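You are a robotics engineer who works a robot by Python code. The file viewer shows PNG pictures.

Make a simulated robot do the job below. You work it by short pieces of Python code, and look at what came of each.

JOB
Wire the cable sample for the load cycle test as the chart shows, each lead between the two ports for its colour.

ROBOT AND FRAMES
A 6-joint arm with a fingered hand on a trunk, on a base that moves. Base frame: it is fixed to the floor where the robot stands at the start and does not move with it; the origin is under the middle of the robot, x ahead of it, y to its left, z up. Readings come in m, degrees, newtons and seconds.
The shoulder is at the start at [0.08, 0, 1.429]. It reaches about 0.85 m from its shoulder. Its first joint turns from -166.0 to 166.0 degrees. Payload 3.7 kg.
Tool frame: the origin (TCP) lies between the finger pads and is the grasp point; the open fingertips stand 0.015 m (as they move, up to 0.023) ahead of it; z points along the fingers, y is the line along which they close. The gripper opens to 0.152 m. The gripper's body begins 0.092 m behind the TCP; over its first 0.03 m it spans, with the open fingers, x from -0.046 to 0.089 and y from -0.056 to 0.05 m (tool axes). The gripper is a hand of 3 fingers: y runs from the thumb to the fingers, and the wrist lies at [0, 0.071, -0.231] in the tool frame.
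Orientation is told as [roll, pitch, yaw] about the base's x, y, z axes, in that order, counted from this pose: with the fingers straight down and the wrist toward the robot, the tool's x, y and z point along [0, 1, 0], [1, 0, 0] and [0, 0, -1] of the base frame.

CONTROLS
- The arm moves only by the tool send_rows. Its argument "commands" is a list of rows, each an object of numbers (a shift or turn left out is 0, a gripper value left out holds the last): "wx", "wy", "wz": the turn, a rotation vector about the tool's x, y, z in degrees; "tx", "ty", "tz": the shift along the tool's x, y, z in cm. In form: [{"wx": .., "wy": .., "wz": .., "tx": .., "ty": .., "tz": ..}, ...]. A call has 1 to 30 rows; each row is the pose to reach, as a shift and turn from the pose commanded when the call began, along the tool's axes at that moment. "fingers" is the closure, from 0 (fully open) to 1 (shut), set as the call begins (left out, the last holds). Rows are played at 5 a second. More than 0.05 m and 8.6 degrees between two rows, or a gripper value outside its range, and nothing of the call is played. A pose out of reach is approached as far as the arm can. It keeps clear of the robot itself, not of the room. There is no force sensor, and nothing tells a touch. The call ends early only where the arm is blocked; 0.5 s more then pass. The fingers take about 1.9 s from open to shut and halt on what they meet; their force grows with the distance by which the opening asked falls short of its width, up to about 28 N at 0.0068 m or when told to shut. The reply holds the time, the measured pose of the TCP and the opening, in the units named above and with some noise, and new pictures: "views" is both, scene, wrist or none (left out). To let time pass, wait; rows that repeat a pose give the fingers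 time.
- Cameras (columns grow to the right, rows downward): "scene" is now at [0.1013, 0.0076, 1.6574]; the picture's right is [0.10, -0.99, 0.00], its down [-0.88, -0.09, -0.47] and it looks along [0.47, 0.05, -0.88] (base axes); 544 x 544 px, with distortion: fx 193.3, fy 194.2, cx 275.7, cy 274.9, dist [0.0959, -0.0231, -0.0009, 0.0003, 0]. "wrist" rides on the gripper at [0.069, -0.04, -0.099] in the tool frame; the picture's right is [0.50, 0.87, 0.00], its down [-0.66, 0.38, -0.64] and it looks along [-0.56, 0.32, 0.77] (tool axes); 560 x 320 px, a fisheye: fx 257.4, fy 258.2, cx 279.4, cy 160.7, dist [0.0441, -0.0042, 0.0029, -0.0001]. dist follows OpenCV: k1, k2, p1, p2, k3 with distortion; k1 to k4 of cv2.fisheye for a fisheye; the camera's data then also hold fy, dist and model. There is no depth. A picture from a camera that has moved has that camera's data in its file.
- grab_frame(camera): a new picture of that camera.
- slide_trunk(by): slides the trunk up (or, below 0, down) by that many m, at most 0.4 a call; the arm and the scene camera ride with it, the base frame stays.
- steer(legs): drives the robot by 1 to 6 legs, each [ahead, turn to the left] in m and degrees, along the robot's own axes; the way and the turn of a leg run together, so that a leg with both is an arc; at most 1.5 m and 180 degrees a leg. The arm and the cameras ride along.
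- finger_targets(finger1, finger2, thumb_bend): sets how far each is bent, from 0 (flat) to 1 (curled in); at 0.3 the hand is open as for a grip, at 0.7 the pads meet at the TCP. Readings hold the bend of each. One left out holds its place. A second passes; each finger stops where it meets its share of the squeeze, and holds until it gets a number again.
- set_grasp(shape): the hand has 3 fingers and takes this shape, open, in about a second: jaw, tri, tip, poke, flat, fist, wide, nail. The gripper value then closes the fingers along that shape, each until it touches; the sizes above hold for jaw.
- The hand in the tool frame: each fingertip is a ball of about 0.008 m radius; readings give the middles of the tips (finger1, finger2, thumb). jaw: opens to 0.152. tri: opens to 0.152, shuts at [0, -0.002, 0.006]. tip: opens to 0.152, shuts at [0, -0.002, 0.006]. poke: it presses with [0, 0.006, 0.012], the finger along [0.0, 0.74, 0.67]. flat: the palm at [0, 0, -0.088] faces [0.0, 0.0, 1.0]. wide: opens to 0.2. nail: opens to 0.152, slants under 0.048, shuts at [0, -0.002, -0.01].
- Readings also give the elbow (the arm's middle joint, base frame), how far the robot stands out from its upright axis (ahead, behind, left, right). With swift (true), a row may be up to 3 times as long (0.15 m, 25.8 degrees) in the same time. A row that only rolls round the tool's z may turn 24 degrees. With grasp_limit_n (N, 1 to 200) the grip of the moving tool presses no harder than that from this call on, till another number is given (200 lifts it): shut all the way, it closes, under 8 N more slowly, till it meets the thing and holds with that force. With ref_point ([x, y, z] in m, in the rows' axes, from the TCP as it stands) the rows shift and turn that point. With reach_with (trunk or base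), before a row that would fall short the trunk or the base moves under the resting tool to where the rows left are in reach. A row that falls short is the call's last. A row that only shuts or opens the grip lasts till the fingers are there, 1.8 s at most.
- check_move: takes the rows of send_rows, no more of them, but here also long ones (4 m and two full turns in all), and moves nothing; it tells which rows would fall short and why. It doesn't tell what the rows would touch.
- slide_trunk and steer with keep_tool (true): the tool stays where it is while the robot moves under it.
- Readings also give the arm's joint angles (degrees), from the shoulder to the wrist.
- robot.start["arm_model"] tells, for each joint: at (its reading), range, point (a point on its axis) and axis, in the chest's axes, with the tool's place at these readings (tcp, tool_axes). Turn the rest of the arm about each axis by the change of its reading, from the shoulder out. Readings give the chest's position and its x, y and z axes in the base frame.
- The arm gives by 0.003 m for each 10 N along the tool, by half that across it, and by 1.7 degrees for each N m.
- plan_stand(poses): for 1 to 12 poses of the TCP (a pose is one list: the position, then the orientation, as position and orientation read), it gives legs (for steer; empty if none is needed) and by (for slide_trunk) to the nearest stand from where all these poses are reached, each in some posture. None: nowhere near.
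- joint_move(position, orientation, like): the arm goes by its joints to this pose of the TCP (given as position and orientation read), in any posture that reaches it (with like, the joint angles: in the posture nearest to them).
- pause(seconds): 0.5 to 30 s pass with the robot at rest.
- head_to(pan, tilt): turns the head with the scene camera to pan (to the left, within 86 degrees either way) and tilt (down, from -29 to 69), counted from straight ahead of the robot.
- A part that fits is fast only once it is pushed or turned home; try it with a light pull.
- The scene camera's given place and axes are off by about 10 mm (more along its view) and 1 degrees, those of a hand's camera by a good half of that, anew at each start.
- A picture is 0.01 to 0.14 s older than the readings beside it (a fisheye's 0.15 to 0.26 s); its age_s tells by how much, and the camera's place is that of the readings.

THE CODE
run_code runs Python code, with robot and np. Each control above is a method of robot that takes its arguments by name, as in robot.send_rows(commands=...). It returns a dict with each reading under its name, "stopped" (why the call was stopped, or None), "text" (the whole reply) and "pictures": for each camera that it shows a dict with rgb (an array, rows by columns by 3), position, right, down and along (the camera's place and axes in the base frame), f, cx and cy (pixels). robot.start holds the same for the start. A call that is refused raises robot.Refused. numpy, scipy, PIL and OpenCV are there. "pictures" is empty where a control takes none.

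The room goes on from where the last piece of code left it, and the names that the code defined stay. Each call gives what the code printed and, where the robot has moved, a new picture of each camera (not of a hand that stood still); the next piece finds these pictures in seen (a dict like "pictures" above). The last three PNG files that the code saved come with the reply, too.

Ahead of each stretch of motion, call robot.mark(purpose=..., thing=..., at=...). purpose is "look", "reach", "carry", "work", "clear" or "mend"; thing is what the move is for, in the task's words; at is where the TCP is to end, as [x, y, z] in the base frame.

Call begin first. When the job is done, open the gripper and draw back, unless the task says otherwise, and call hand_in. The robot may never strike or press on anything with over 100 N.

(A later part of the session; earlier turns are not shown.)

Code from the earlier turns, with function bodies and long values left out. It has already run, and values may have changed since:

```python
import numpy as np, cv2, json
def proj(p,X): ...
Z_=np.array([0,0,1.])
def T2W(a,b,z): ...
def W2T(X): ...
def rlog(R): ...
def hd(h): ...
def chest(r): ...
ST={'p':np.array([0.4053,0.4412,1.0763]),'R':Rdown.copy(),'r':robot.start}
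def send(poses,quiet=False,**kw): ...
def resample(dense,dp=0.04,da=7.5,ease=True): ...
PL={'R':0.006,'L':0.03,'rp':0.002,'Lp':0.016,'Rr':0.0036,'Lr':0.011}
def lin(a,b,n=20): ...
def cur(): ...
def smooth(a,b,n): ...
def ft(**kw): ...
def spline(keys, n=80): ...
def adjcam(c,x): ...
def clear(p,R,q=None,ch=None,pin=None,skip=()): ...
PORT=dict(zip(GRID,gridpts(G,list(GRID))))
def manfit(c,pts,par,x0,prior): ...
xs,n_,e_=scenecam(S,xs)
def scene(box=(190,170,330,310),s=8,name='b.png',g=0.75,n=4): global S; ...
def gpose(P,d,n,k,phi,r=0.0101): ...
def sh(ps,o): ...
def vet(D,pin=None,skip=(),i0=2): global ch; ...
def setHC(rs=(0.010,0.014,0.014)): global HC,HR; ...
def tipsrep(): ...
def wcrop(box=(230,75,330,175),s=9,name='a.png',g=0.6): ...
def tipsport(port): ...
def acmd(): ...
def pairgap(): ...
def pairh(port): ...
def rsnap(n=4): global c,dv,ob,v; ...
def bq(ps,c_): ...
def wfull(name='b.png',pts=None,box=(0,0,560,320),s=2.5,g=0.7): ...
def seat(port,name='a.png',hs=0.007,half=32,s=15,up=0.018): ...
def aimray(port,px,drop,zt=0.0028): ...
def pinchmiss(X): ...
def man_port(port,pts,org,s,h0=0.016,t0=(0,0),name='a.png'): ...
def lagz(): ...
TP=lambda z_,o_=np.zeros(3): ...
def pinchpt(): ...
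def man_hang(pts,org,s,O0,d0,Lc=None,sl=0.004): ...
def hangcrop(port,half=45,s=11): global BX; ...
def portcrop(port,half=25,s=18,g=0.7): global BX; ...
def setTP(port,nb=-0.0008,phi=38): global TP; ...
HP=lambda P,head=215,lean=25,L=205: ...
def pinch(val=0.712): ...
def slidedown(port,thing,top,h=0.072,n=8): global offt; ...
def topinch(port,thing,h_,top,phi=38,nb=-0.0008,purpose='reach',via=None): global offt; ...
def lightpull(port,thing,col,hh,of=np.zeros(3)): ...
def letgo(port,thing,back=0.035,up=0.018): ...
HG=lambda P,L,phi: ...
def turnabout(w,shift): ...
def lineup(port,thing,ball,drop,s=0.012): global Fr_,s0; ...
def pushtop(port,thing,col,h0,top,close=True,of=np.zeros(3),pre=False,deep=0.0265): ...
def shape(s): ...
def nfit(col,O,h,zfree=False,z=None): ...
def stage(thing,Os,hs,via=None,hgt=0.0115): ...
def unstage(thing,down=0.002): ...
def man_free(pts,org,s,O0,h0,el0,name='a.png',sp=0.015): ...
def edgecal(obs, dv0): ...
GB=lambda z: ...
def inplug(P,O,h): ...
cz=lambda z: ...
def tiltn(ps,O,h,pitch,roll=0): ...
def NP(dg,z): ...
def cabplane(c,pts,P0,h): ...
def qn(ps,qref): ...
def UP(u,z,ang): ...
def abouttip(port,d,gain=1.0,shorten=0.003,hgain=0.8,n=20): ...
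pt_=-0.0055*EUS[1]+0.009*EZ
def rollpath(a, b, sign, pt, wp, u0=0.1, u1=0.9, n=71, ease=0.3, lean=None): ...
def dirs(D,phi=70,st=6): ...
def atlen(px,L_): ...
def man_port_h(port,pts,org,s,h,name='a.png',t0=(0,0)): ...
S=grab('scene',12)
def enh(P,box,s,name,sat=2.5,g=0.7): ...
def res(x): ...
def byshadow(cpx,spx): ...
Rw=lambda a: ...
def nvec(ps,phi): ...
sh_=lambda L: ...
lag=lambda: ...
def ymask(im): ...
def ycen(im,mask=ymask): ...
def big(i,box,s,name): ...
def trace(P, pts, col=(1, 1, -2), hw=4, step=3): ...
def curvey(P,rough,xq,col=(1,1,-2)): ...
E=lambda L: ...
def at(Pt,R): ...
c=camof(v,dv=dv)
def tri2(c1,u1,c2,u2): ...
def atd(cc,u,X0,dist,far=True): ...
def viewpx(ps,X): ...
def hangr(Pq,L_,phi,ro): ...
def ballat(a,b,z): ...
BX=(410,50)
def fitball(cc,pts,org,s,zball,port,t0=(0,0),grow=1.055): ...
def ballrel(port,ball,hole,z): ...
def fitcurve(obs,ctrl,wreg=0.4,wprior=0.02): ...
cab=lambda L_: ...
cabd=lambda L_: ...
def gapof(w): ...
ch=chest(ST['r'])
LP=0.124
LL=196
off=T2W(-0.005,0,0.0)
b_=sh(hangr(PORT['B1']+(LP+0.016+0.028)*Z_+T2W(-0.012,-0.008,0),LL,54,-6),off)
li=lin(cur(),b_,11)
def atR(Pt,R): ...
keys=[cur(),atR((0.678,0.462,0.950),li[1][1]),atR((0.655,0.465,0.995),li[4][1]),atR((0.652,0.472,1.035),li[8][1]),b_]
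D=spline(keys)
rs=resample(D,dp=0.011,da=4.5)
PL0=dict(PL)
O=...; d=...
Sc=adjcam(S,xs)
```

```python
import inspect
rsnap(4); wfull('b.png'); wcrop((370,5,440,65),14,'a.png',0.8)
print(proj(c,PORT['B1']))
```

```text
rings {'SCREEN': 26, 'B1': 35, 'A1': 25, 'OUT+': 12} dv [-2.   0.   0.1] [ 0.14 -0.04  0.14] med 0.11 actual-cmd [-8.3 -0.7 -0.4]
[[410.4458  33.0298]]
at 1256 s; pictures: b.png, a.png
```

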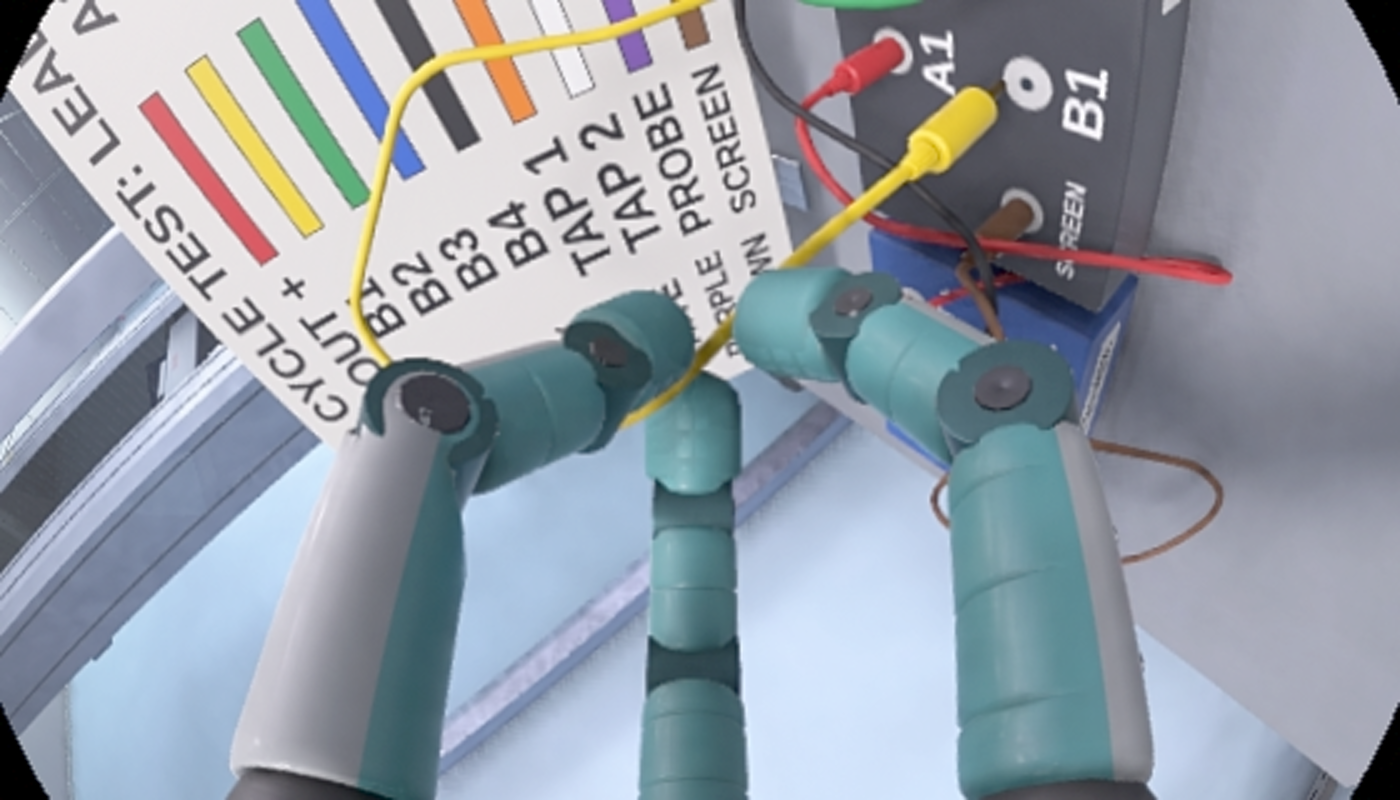

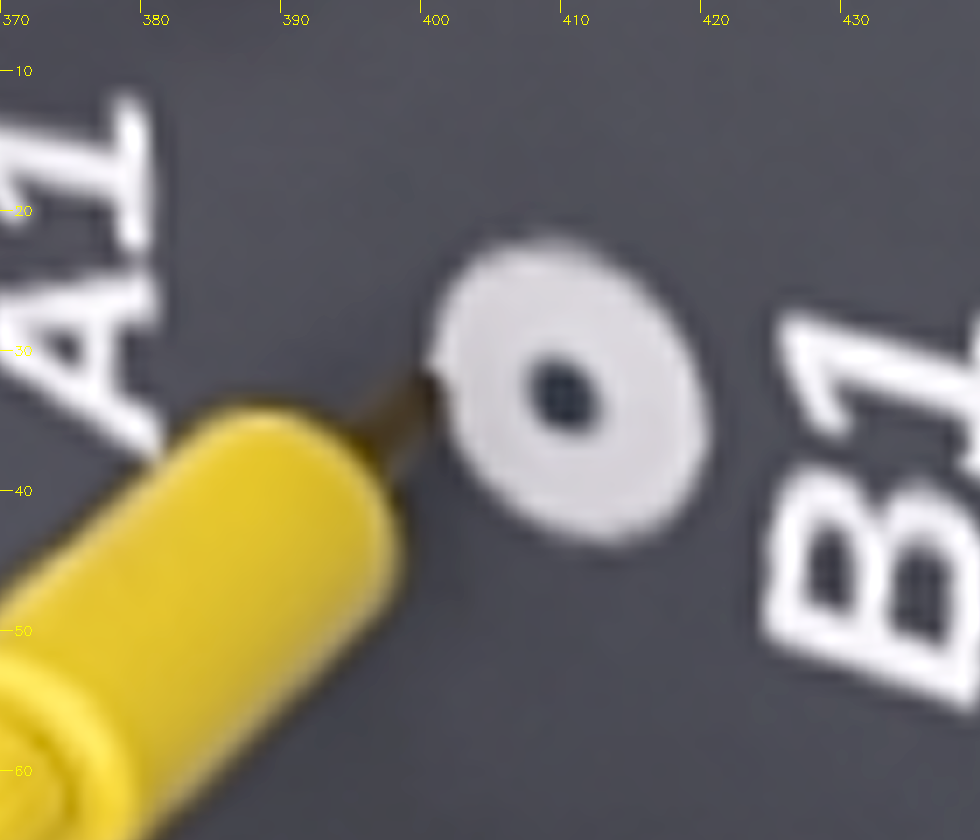

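```python
lineup('B1','yellow lead',(399.6,33.8),0.137,s=0.011)
```

```text
ball rel port [ -4.7 -11.1  27.3] off the line [-7.1 -0.1 -4.1] ray [ 0.45  0.43 -0.78] s0 26.1
t 1258.0 stopped None tcp [0.6734 0.4838 1.0246] err mm [-5.6  0.5 -1.3] rot [ 0.2 -0.4  0.6] q [-47.0, 40.9, 0.0, 78.8, -70.6, -72.6, -83.5] w 0.0095 bend [0.65, 0.68, 0.7] chz 1.2595
rings {'SCREEN': 26, 'B1': 30, 'A1': 25} dv [-2.2  0.7 -0.7] [0.01 0.03 0.12] med 0.11 actual-cmd [-7.6 -0.1 -0.6]
(372, 11) port px [401.9  32.7]
at 1258 s; pictures: scene, wrist, a.png
```

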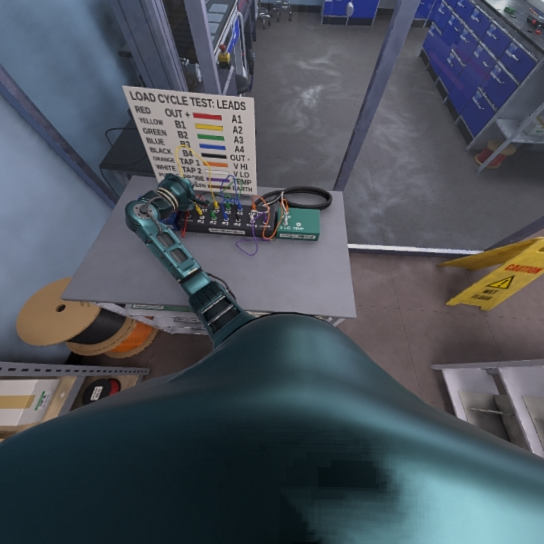

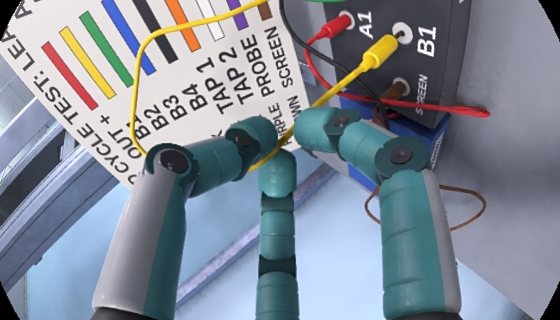

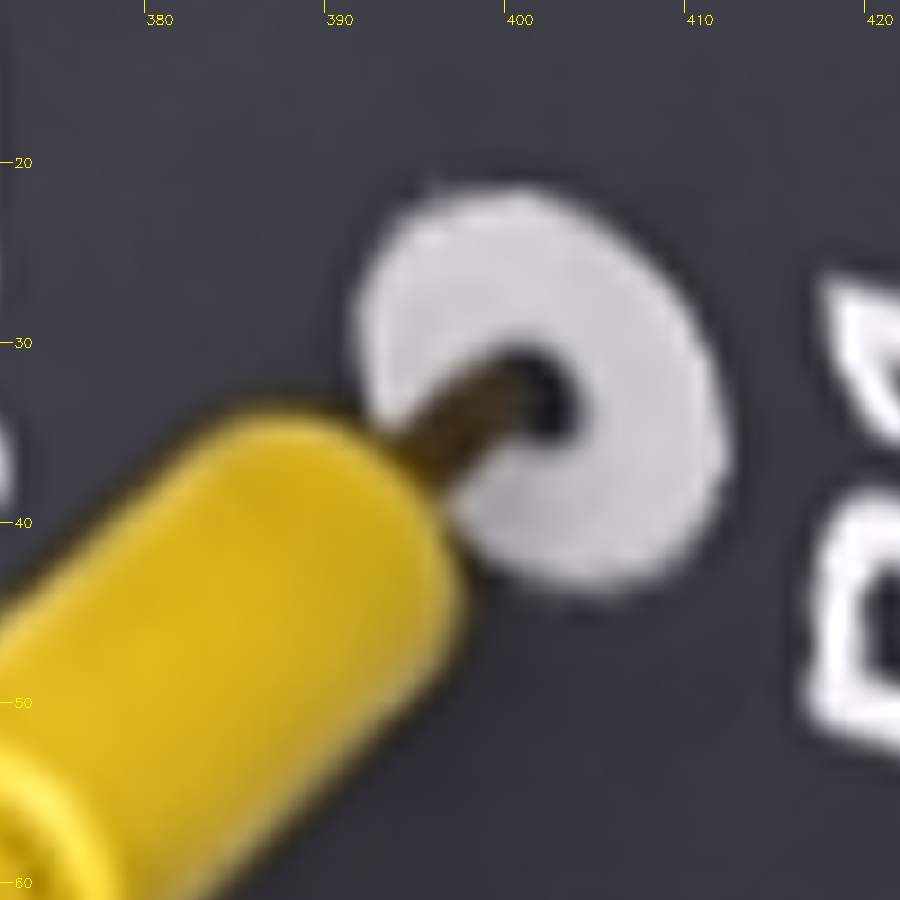

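```python
print(proj(c,np.array([PORT['B1']+z*Z_ for z in (0,0.001,0.002,0.0028,0.005)])).round(1))
wcrop((385,20,415,50),30,'a.png',0.55)
Fr_,s0=aimray('B1',(399.6,33.3),0.137)
Fr2,s2=aimray('B1',(399.6,33.3),0.140)
scene((180,185,225,230),20,'b.png',0.75,6)
```

```text
[[401.9  32.7]
 [401.3  33.1]
 [400.7  33.5]
 [400.2  33.8]
 [398.8  34.8]]
ball rel port [-4.3 -4.9 11.3] off the line [-0.5  0.4 -0.1] ray [ 0.45  0.42 -0.78] s0 10.7
ball rel port [-2.6 -3.3  8.3] off the line [-0.5  0.4 -0.1] ray [ 0.45  0.42 -0.78] s0 6.9
at 1258 s; pictures: a.png, b.png
```

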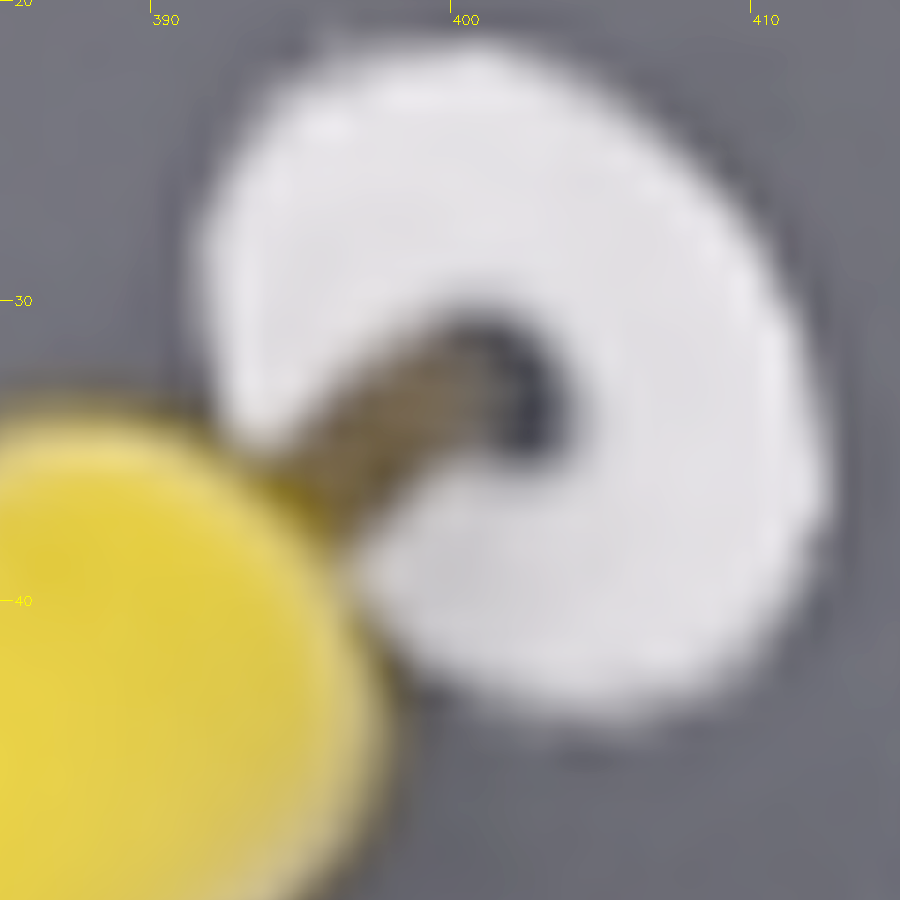

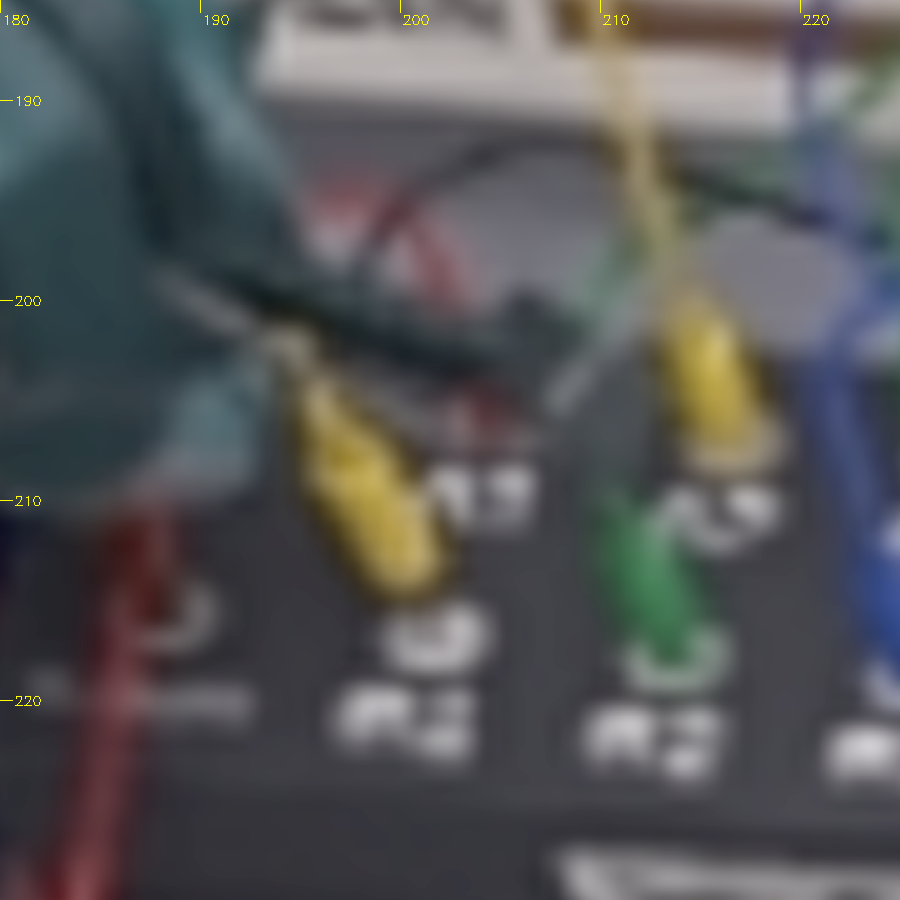

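```python
Fr_,s0=aimray('B1',(399.7,33.2),0.138,zt=0.0022)
ss=np.arange(s0-0.001,-0.0035,-0.001); last=Fr_(ss[-1]); rows=[Fr_(x) for x in ss]+[(last[0]-f*0.005*Z_,last[1]) for f in (0.2,0.4,0.6,0.8,1,1,1,1)]
print(len(rows))
robot.mark(purpose='carry',thing='yellow lead into B1',at=rows[-1][0].tolist()); send(rows); rsnap(4); portcrop('B1',40,11)
```

```text
ball rel port [-3.8 -4.5 10.3] off the line [-0.7  0.3 -0.2] ray [ 0.45  0.42 -0.78] s0 10.0
21
t 1262.3 stopped None tcp [0.678  0.4888 1.0096] err mm [-6.2 -0.2 -0.9] rot [ 0.2 -0.4  0.6] q [-47.0, 41.5, 0.0, 74.2, -71.9, -71.3, -79.4] w 0.0095 bend [0.65, 0.68, 0.7] chz 1.2596
rings {'SCREEN': 27, 'B1': 27, 'A1': 25} dv [-1.7 -1.4 -0.7] [0.02 0.05 0.1 ] med 0.11 actual-cmd [-7.3  0.4 -0.1]
(353, 0) port px [398.5  33.8]
at 1262 s; pictures: scene, wrist, a.png
```

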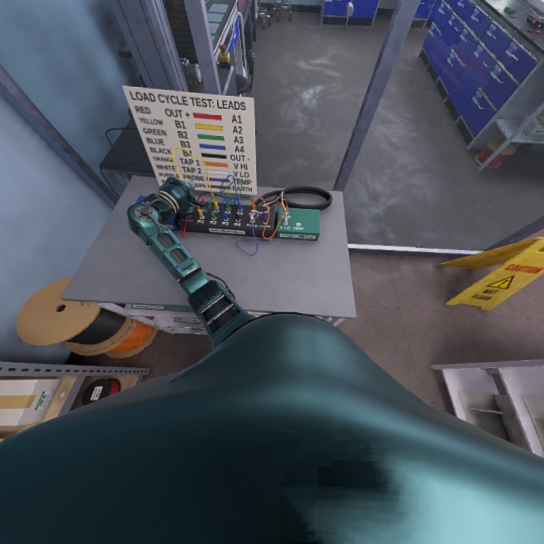

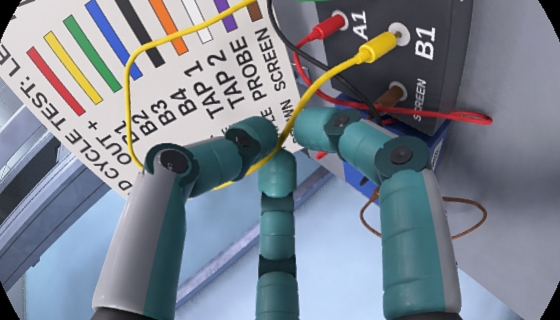

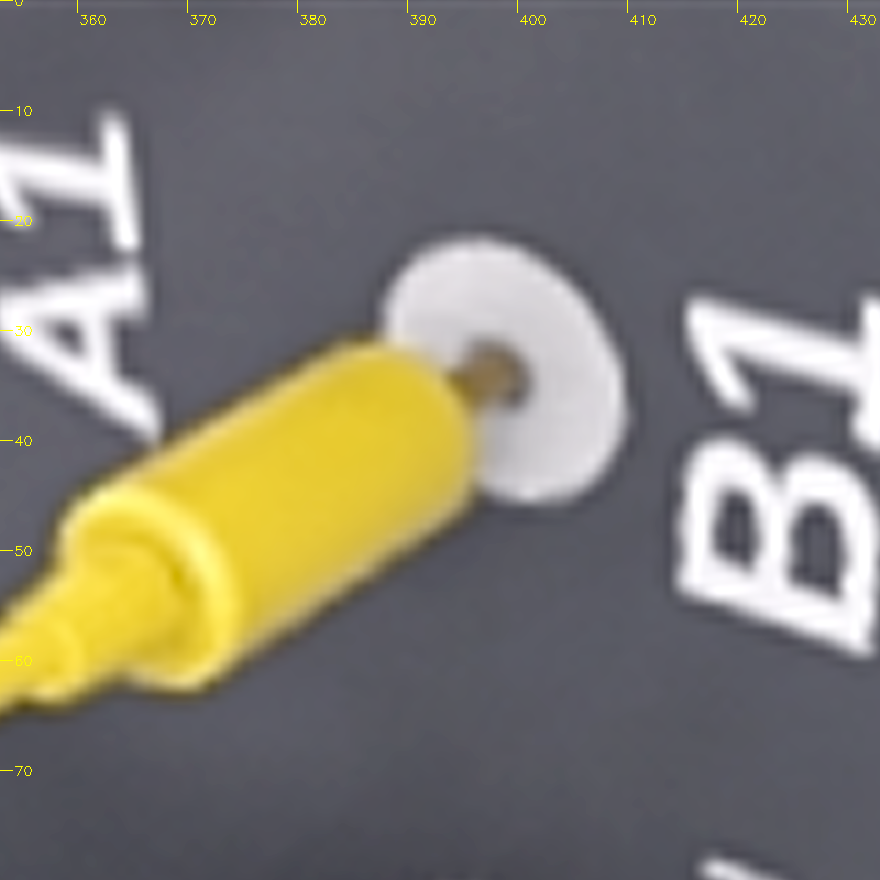

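```python
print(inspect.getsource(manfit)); print(PL)
O,d=man_port('B1',{'side':[(180,435),(300,362),(290,632),(420,545)],'front':[(425,357),(462,395),(477,450)],'back':[(60,530),(115,484),(190,688)]},BX,11,0.014,(0,0))
print((W2T(O-PORT['B1'])*1000).round(1),np.degrees(W2T(d)[:2]).round(1))
```

```text
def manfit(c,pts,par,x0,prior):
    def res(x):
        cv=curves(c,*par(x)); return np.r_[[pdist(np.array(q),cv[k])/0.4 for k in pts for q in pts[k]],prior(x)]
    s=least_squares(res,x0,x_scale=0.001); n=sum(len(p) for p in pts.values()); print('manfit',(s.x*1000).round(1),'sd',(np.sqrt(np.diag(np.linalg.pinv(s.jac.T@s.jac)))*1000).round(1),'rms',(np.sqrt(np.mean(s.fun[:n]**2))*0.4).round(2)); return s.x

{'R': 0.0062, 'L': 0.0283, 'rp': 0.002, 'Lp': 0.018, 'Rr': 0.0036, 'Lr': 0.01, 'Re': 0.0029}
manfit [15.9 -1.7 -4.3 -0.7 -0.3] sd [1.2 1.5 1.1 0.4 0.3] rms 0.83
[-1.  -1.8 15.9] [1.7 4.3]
at 1262 s; pictures: a.png
```

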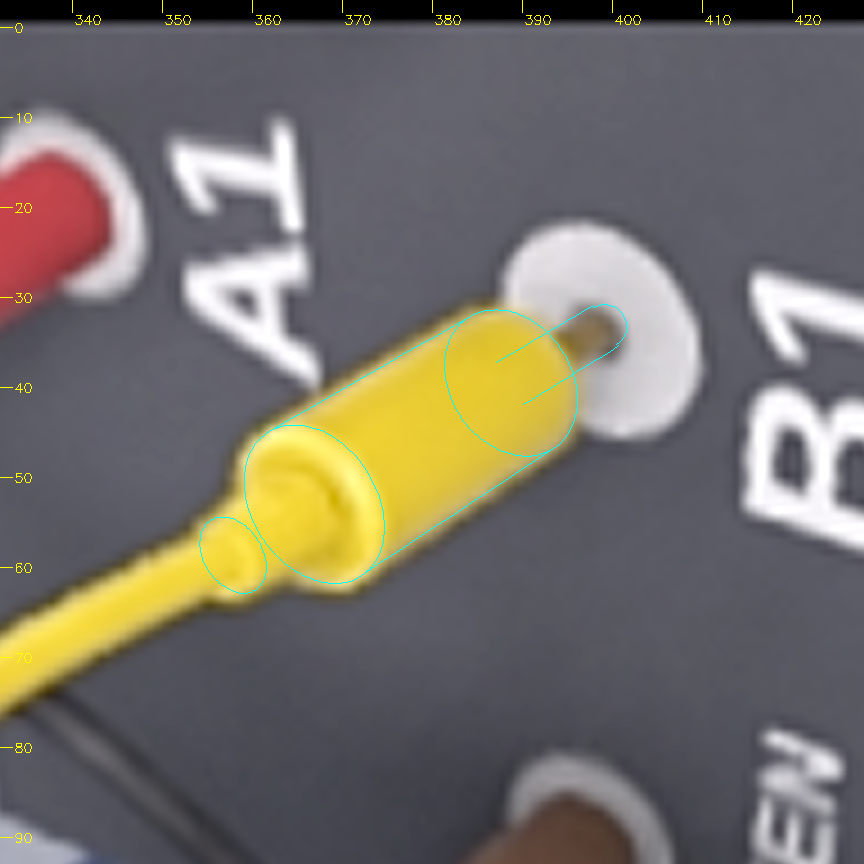

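```python
top=T2W(-0.001,-0.002,0)
slidedown('B1','yellow plug',top,h=0.08,n=9)
```

```text
q end [-42.  49.   0.  60. -58. -75. -83.] margin 39.7 min|q6| 71.0 {'table': (106, 0, 9), 'box': (53, 0, 9), 'chart': (104, 14, 9), 'plugs': (36, 0, 9)}
t 1265.0 stopped None tcp [0.6863 0.4832 0.9539] err mm [-5.5  1.  -1.2] rot [-0.1 -0.1  0.4] q [-43.0, 47.6, 0.0, 62.8, -57.4, -76.0, -84.5] w 0.0202 bend [0.65, 0.64, 0.65] chz 1.2595
rings {'B1': 29, 'B2': 9, 'A1': 17, 'A2': 12, 'OUT-': 27, 'EARTH': 22} dv [-0.3 -0.9 -0.1] [ 0.14 -0.03  0.19] med 0.12 actual-cmd [-6.4  0.   0.7]
(282, 32) port px [331.7  70. ]
at 1265 s; pictures: scene, wrist, a.png
```

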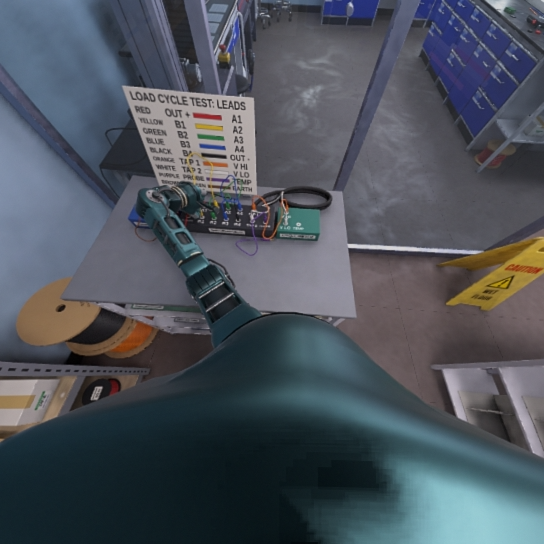

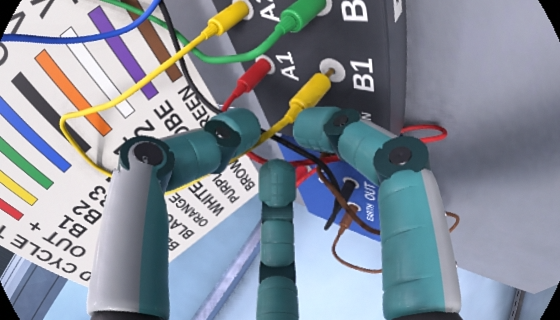

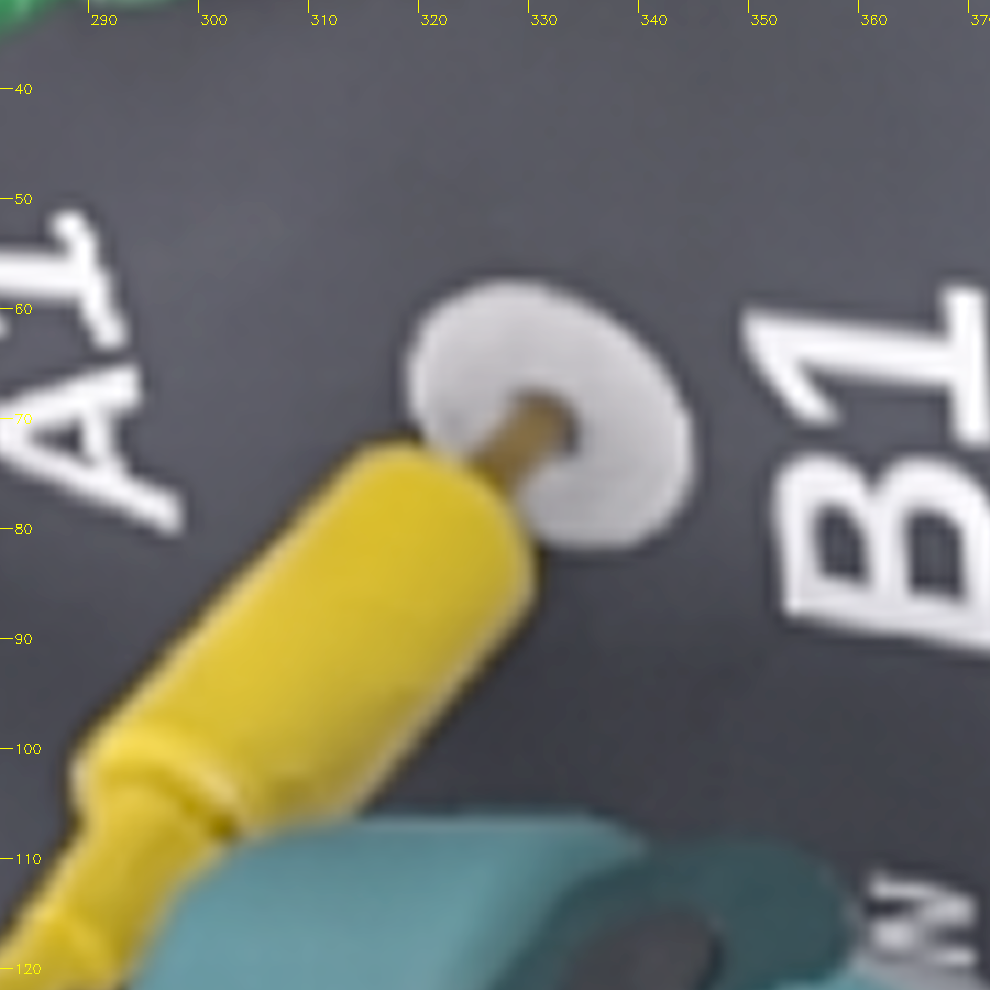

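```python
PL['R']=PL0['R']*1.055
O,d=man_port('B1',{'side':[(150,680),(300,505),(380,778),(500,645)],'front':[(400,443),(470,470),(520,520),(535,570)],'back':[(72,775),(95,737)],'pin':[(490,437),(530,480)]},BX,11,0.014,(0,0))
PL.update(PL0)
print((W2T(O-PORT['B1'])*1000).round(1),np.degrees(W2T(d)[:2]).round(1))
X=O-0.0415*d; print('X',(W2T(X-PORT['B1'])*1000).round(1)); pinchmiss(X)
wfull('b.png',None,(150,60,400,220),5,0.7)
```

```text
manfit [14.4  3.  -2.  -0.2 -0.1] sd [1.1 1.9 1.9 0.4 0.2] rms 0.39
[ 0.6 -0.7 14.4] [-3.  2.]
X [ 2.7 -2.2 55.8]
point from the pads (side,n,down) mm [ 0.8 -2.8 22.9] px of pads [266.9 152.1] px of point [285.3 121.3]
at 1265 s; pictures: a.png, b.png
```

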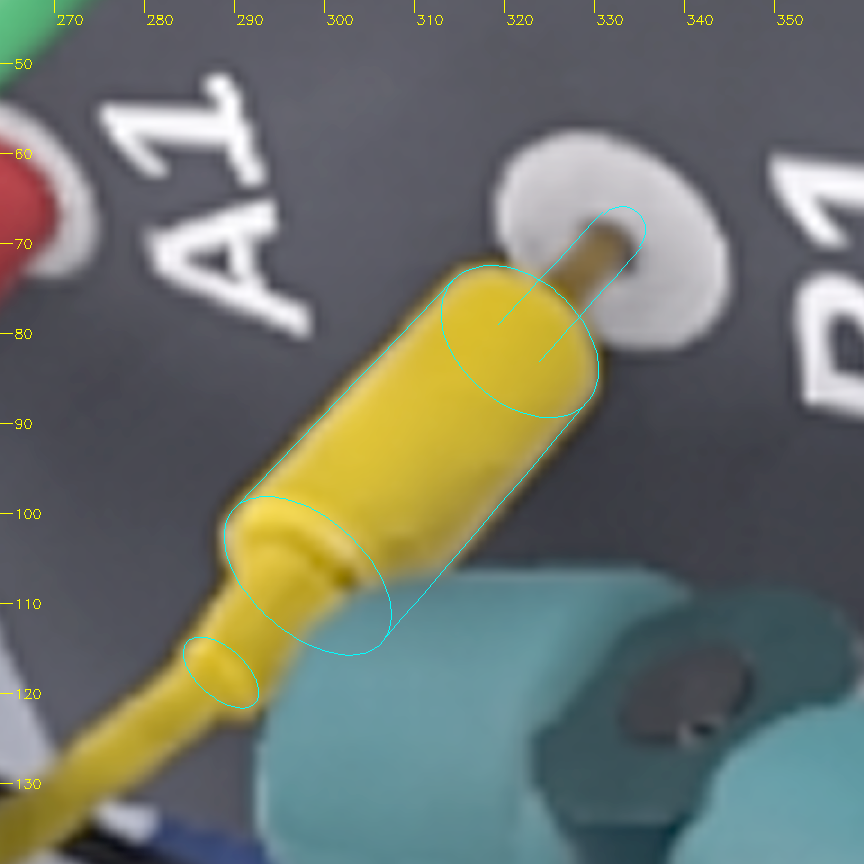

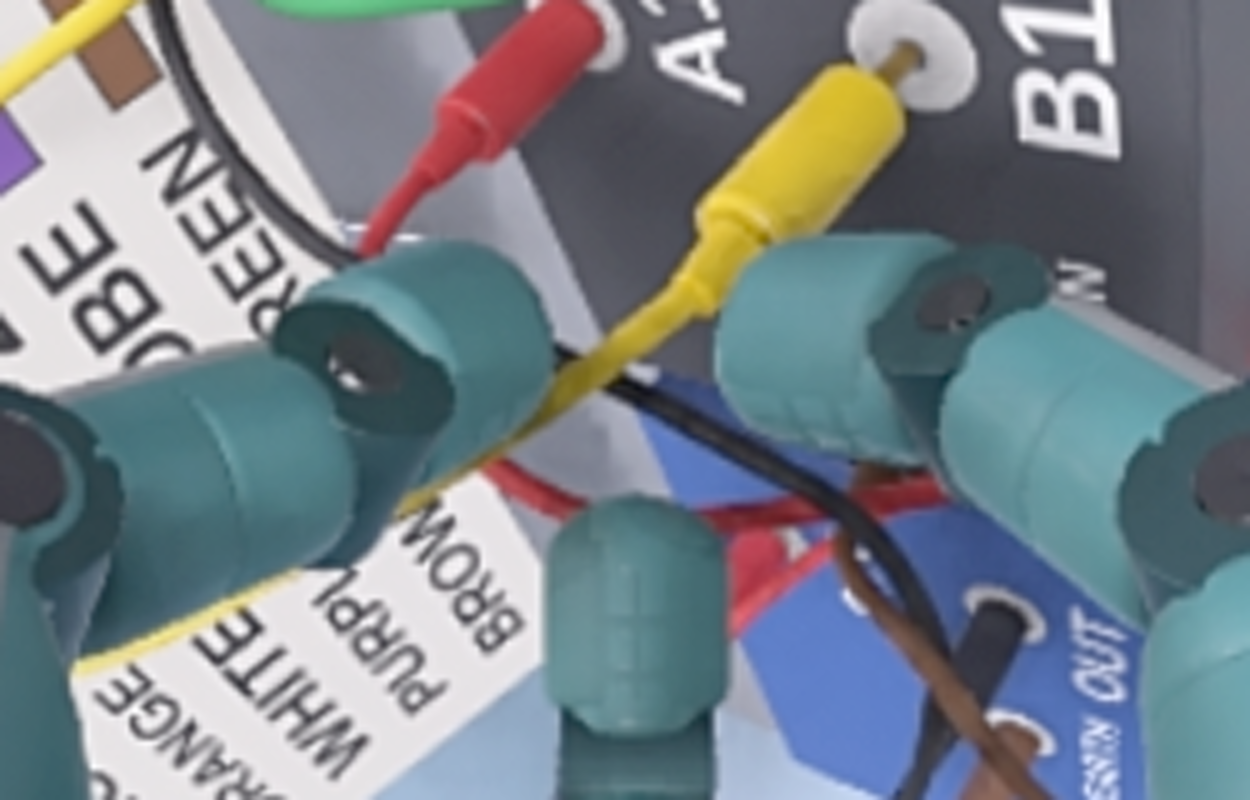

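```python
offt=acmd(); offt[2]=0.002; setTP('B1'); e,Fr=pinchmiss(X)
p0,R0_=cur(); tgp=p0+Fr@(e-np.array([0,-0.0027,-0.0004]))
t0=TP(0.0555); top=tgp-t0[0]; print('top',(W2T(top)*1000).round(1),'rot diff',np.degrees(np.linalg.norm(rlog(t0[1]@R0_.T))))
hz=0.0555+top[2]; top[2]=0; tg=TP(hz,top); print(hz); setHC((0.018,0.018,0.018)); vet(lin(cur(),tg,6)+[TP(0.027,top)],i0=0)
robot.mark(purpose='reach',thing='top of yellow plug in B1',at=tg[0].tolist()); send(smooth(cur(),tg,5)+[tg]*3,fingers=0.865); rsnap(4); pinchmiss(X); wcrop((230,85,330,185),9,'a.png')
```

```text
point from the pads (side,n,down) mm [ 0.8 -2.8 22.9] px of pads [266.9 152.1] px of point [285.3 121.3]
top [ 1.  -2.8  1.2] rot diff 0.0
0.05673410417451497
q end [-42.  47.   0.  52. -60. -70. -75.] margin 39.6 min|q6| 70.0 {'table': (53, 0, 6), 'box': (0, 0, 6), 'chart': (103, 14, 1), 'plugs': (7, 14, 6)}
t 1266.7 stopped None tcp [0.6871 0.482  0.9304] err mm [-5.   0.5 -1.4] rot [ 0.  -0.1  0.6] q [-42.9, 46.5, 0.0, 59.9, -58.3, -73.8, -81.0] w 0.0202 bend [0.65, 0.64, 0.65] chz 1.2596
rings {'B1': 27, 'B2': 21, 'A1': 16, 'A2': 25, 'OUT-': 26, 'EARTH': 27} dv [ 0.1 -2.1  0.9] [0.22 0.02 0.23] med 0.11 actual-cmd [-6.6 -0.2  0.3]
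point from the pads (side,n,down) mm [-0.2 -3.  -0.8] px of pads [266.9 152.1] px of point [262.6 153. ]
at 1267 s; pictures: scene, wrist, a.png
```

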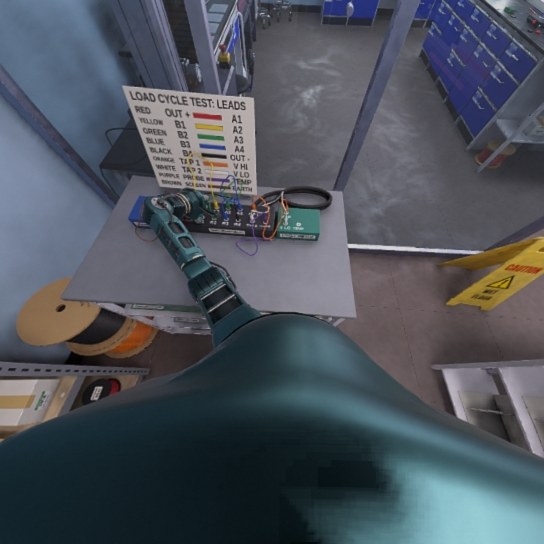

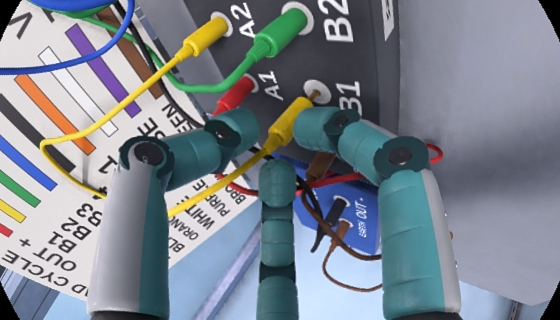

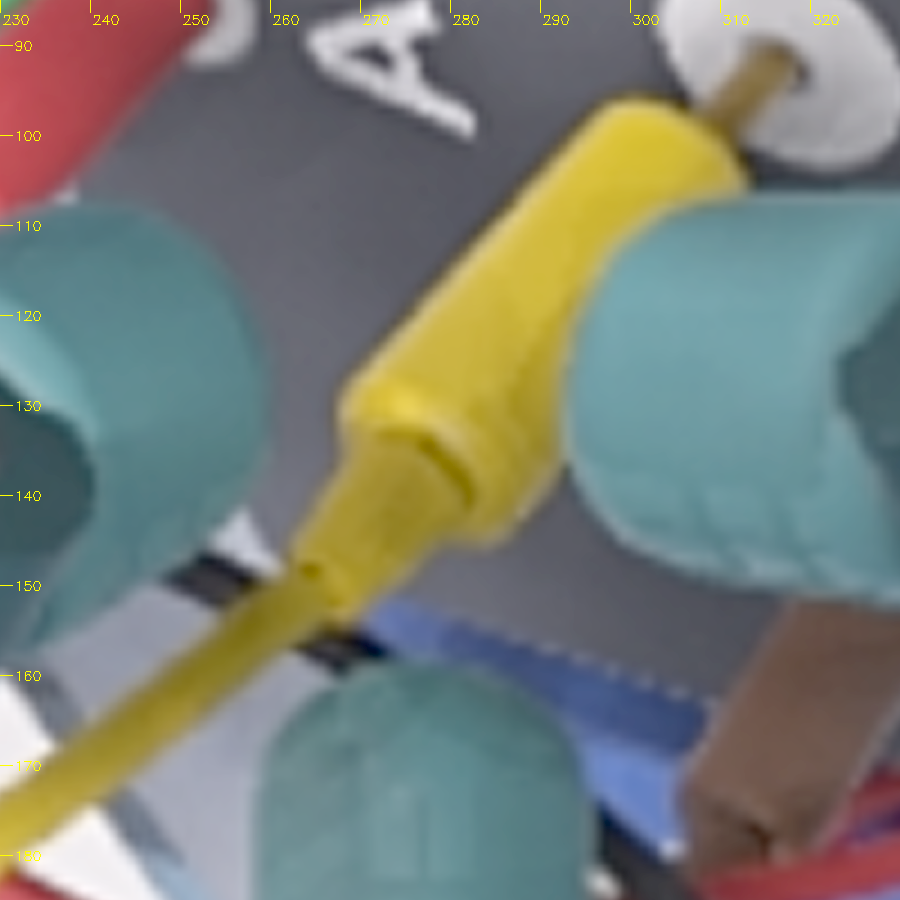

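```python
robot.mark(purpose='work',thing='pinch top of yellow plug in B1',at=cur()[0].tolist())
ft(finger2=0.705,thumb_bend=0.705); tipsrep(); rsnap(4); tipsport('B1'); print('gap',pairgap(),'n',W2T(hd(LL)).round(2)); wcrop((230,75,340,185),9,'a.png')
```

```text
t 1268.0 stopped None tcp [0.6869 0.4821 0.9304] err mm [-5.2  0.6 -1.4] rot [ 0.2 -0.   0.4] q [-42.9, 46.5, 0.0, 59.9, -58.3, -73.8, -81.0] w 0.0094 bend [0.65, 0.69, 0.69] chz 1.2595
tips r,z [(0.019, 0.0062), (0.0102, 0.006), (0.0088, 0.0059)]
tips [[16.8, 8.8, 6.2], [-8.8, 5.1, 6.0], [0.2, -8.8, 5.9]] gap 16.6
rings {'B1': 27, 'B2': 21, 'A1': 17, 'A2': 26, 'OUT-': 26, 'EARTH': 28} dv [ 0.3 -2.4  1.3] [ 0.26 -0.04  0.24] med 0.11 actual-cmd [-6.6 -0.3  0.4]
tip centres rel port [[-21.3, -10.4, 42.7], [-6.0, 4.1, 57.7], [-2.0, -12.0, 57.2]] pair mid [-4.  -3.9 57.4]
gap 0.016559589366889508 n [-0.96 -0.28  0.  ]
at 1268 s; pictures: scene, wrist, a.png
```

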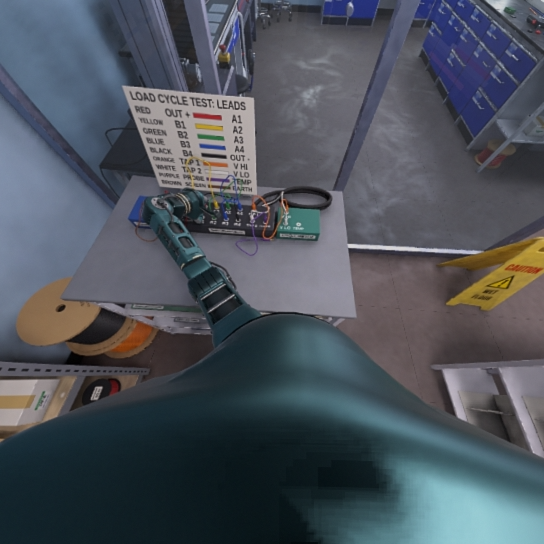

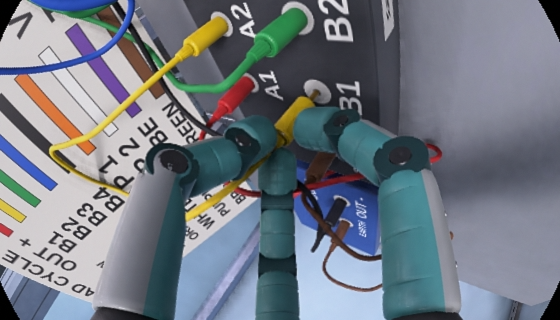

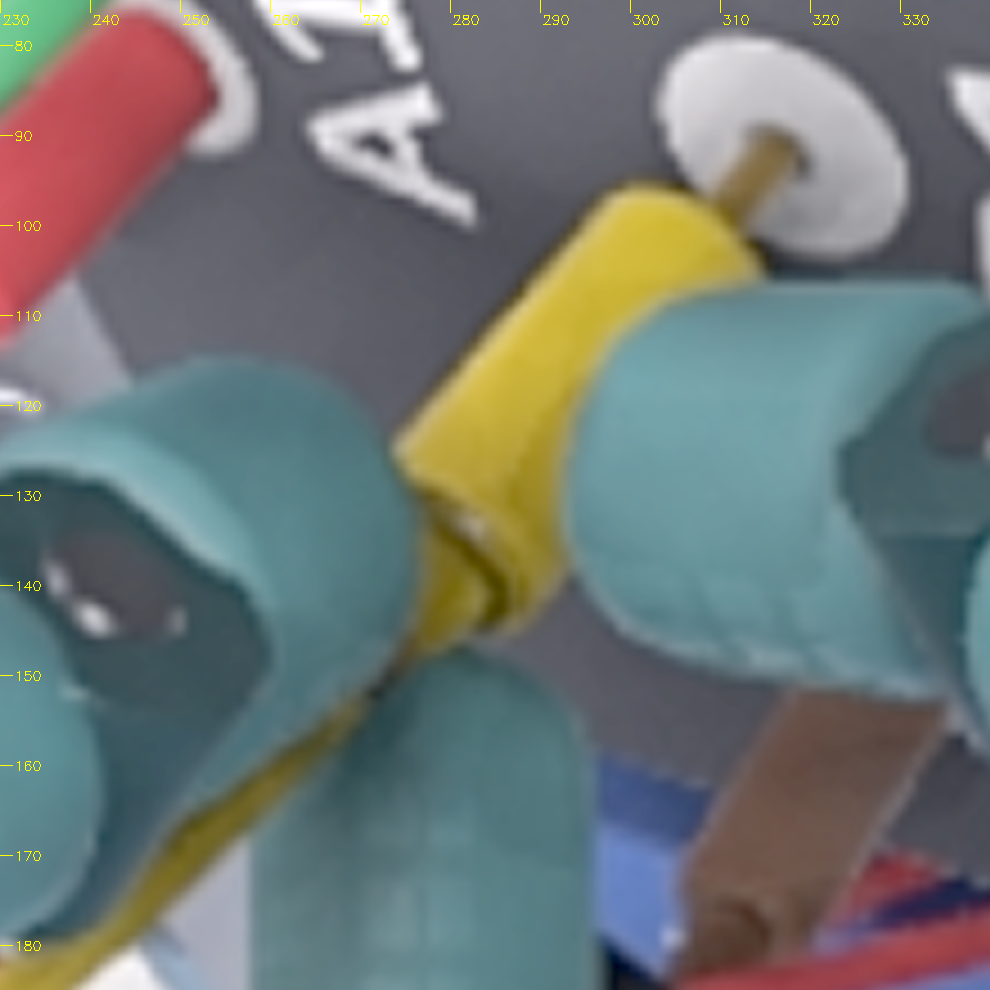

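```python
PL['R']=PL0['R']*1.055
O,d=man_port('B1',{'side':[(430,395),(560,245)],'front':[(640,184),(710,200),(760,260)],'back':[(395,452),(500,636),(545,600)],'pin':[(725,175),(770,200)]},(230,75),9,0.014,(0,0),name='b.png')
PL.update(PL0)
print('relief top',(W2T(O-0.0415*d-PORT['B1'])*1000).round(1))
n=hd(LL); of=top+(0.002*n-T2W(-0.004,-0.0039,0)); print((W2T(of)*1000).round(1)); offt[2]=0.0025
rows=[TP(0.0555,(top+of)/2),TP(0.0545,of),TP(0.053,of),TP(0.051,of),TP(0.049,of),TP(0.047,of)]+[TP(0.046,of)]*3
robot.mark(purpose='work',thing='press yellow plug into B1',at=rows[-1][0].tolist()); send(rows); tipsrep(); rsnap(4); tipsport('B1'); print(pairh('B1')); wcrop((230,75,340,185),9,'a.png')
```

```text
manfit [16.1 -2.5 -6.5 -0.5 -0.3] sd [0.7 1.  1.  0.4 0.2] rms 0.51
relief top [-2.8 -7.  57.2]
[3.  0.5 0. ]
t 1270.3 stopped None tcp [0.6876 0.4852 0.9224] err mm [-6.6  0.4  1.8] rot [ 0.1 -0.5  0.5] q [-43.0, 47.2, 0.0, 56.3, -59.3, -72.3, -78.2] w 0.01 bend [0.65, 0.68, 0.7] chz 1.2595
tips [[16.8, 8.8, 6.2], [-9.8, 7.0, 6.6], [0.1, -9.6, 7.4]] gap 19.3
rings {'SCREEN': 6, 'B1': 21, 'B2': 21, 'A1': 18, 'A2': 26, 'OUT-': 27, 'EARTH': 27} dv [-0.6 -2.1  0.1] [ 0.31 -0.    0.14] med 0.15 actual-cmd [-6.7 -0.4  3.5]
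tip centres rel port [[-19.2, -7.2, 34.5], [-4.3, 9.5, 49.0], [1.4, -9.0, 48.3]] pair mid [-1.5  0.2 48.7]
0.048662096018754486
at 1270 s; pictures: scene, wrist, b.png, a.png
```

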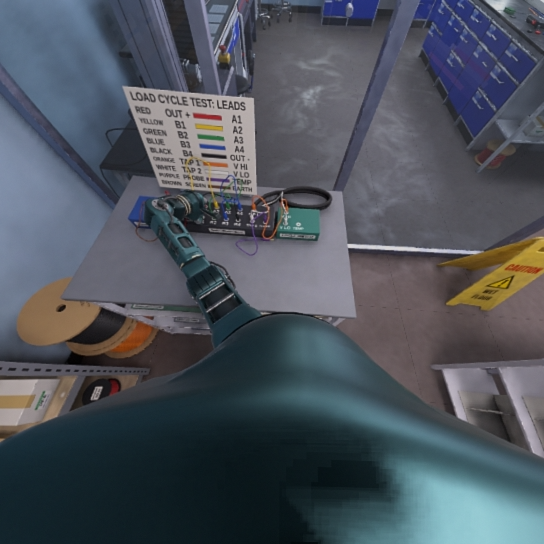

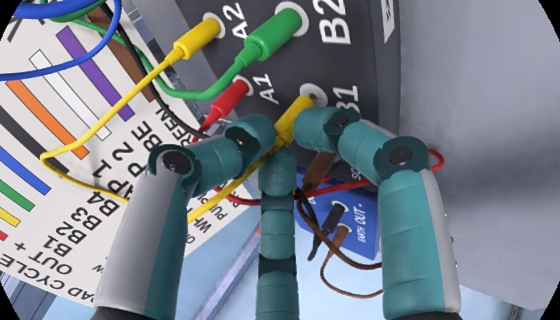

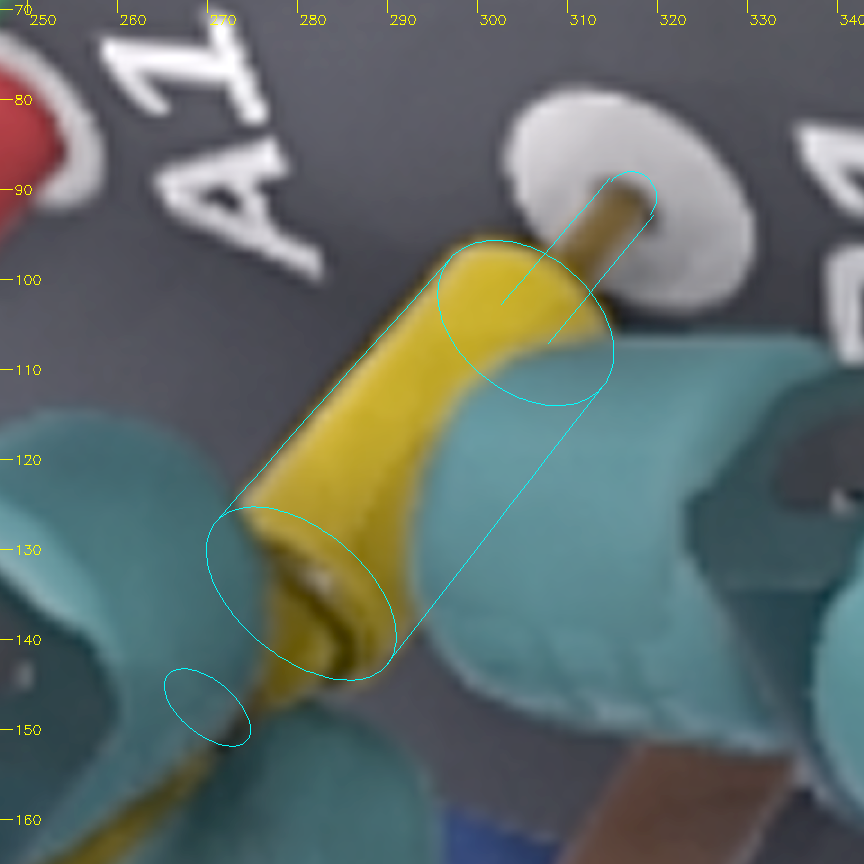

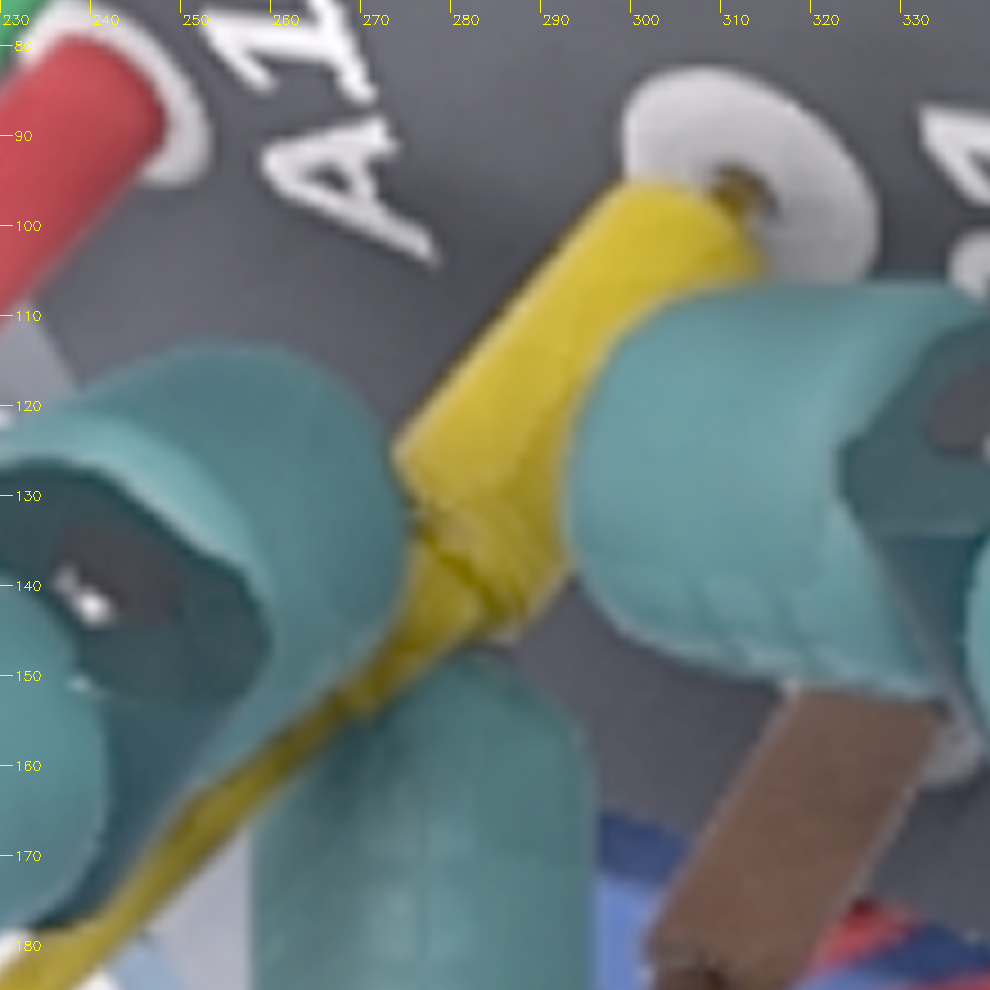

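```python
rows=[TP(z,of+k*n) for z,k in ((0.043,0.0007),(0.040,0.0011),(0.037,0.0015),(0.034,0.0018),(0.031,0.002))]; rows+=[rows[-1]]*3
robot.mark(purpose='work',thing='press yellow plug into B1',at=rows[-1][0].tolist()); send(rows); tipsrep(); rsnap(4); tipsport('B1'); print(pairh('B1')); seat('B1',hs=0.0,half=45,s=10)
```

```text
t 1272.3 stopped None tcp [0.6866 0.4852 0.9104] err mm [-5.7  0.9  4.8] rot [ 0.2 -0.7  0.4] q [-43.1, 46.6, 0.0, 54.9, -60.1, -71.1, -75.9] w 0.0099 bend [0.65, 0.68, 0.69] chz 1.2594
tips [[16.8, 8.8, 6.2], [-10.7, 5.6, 5.7], [0.2, -10.0, 6.4]] gap 19.0
rings {'SCREEN': 27, 'B1': 15, 'B2': 27, 'A1': 18, 'A2': 26, 'OUT-': 27, 'EARTH': 25} dv [-0.4 -2.1  1. ] [ 0.31 -0.09  0.26] med 0.17 actual-cmd [-5.4 -0.2  7.3]
tip centres rel port [[-19.7, -7.5, 23.2], [-4.1, 8.6, 39.5], [0.4, -9.9, 37.9]] pair mid [-1.8 -0.7 38.7]
0.03872271684594153
at 1272 s; pictures: scene, wrist, a.png
```

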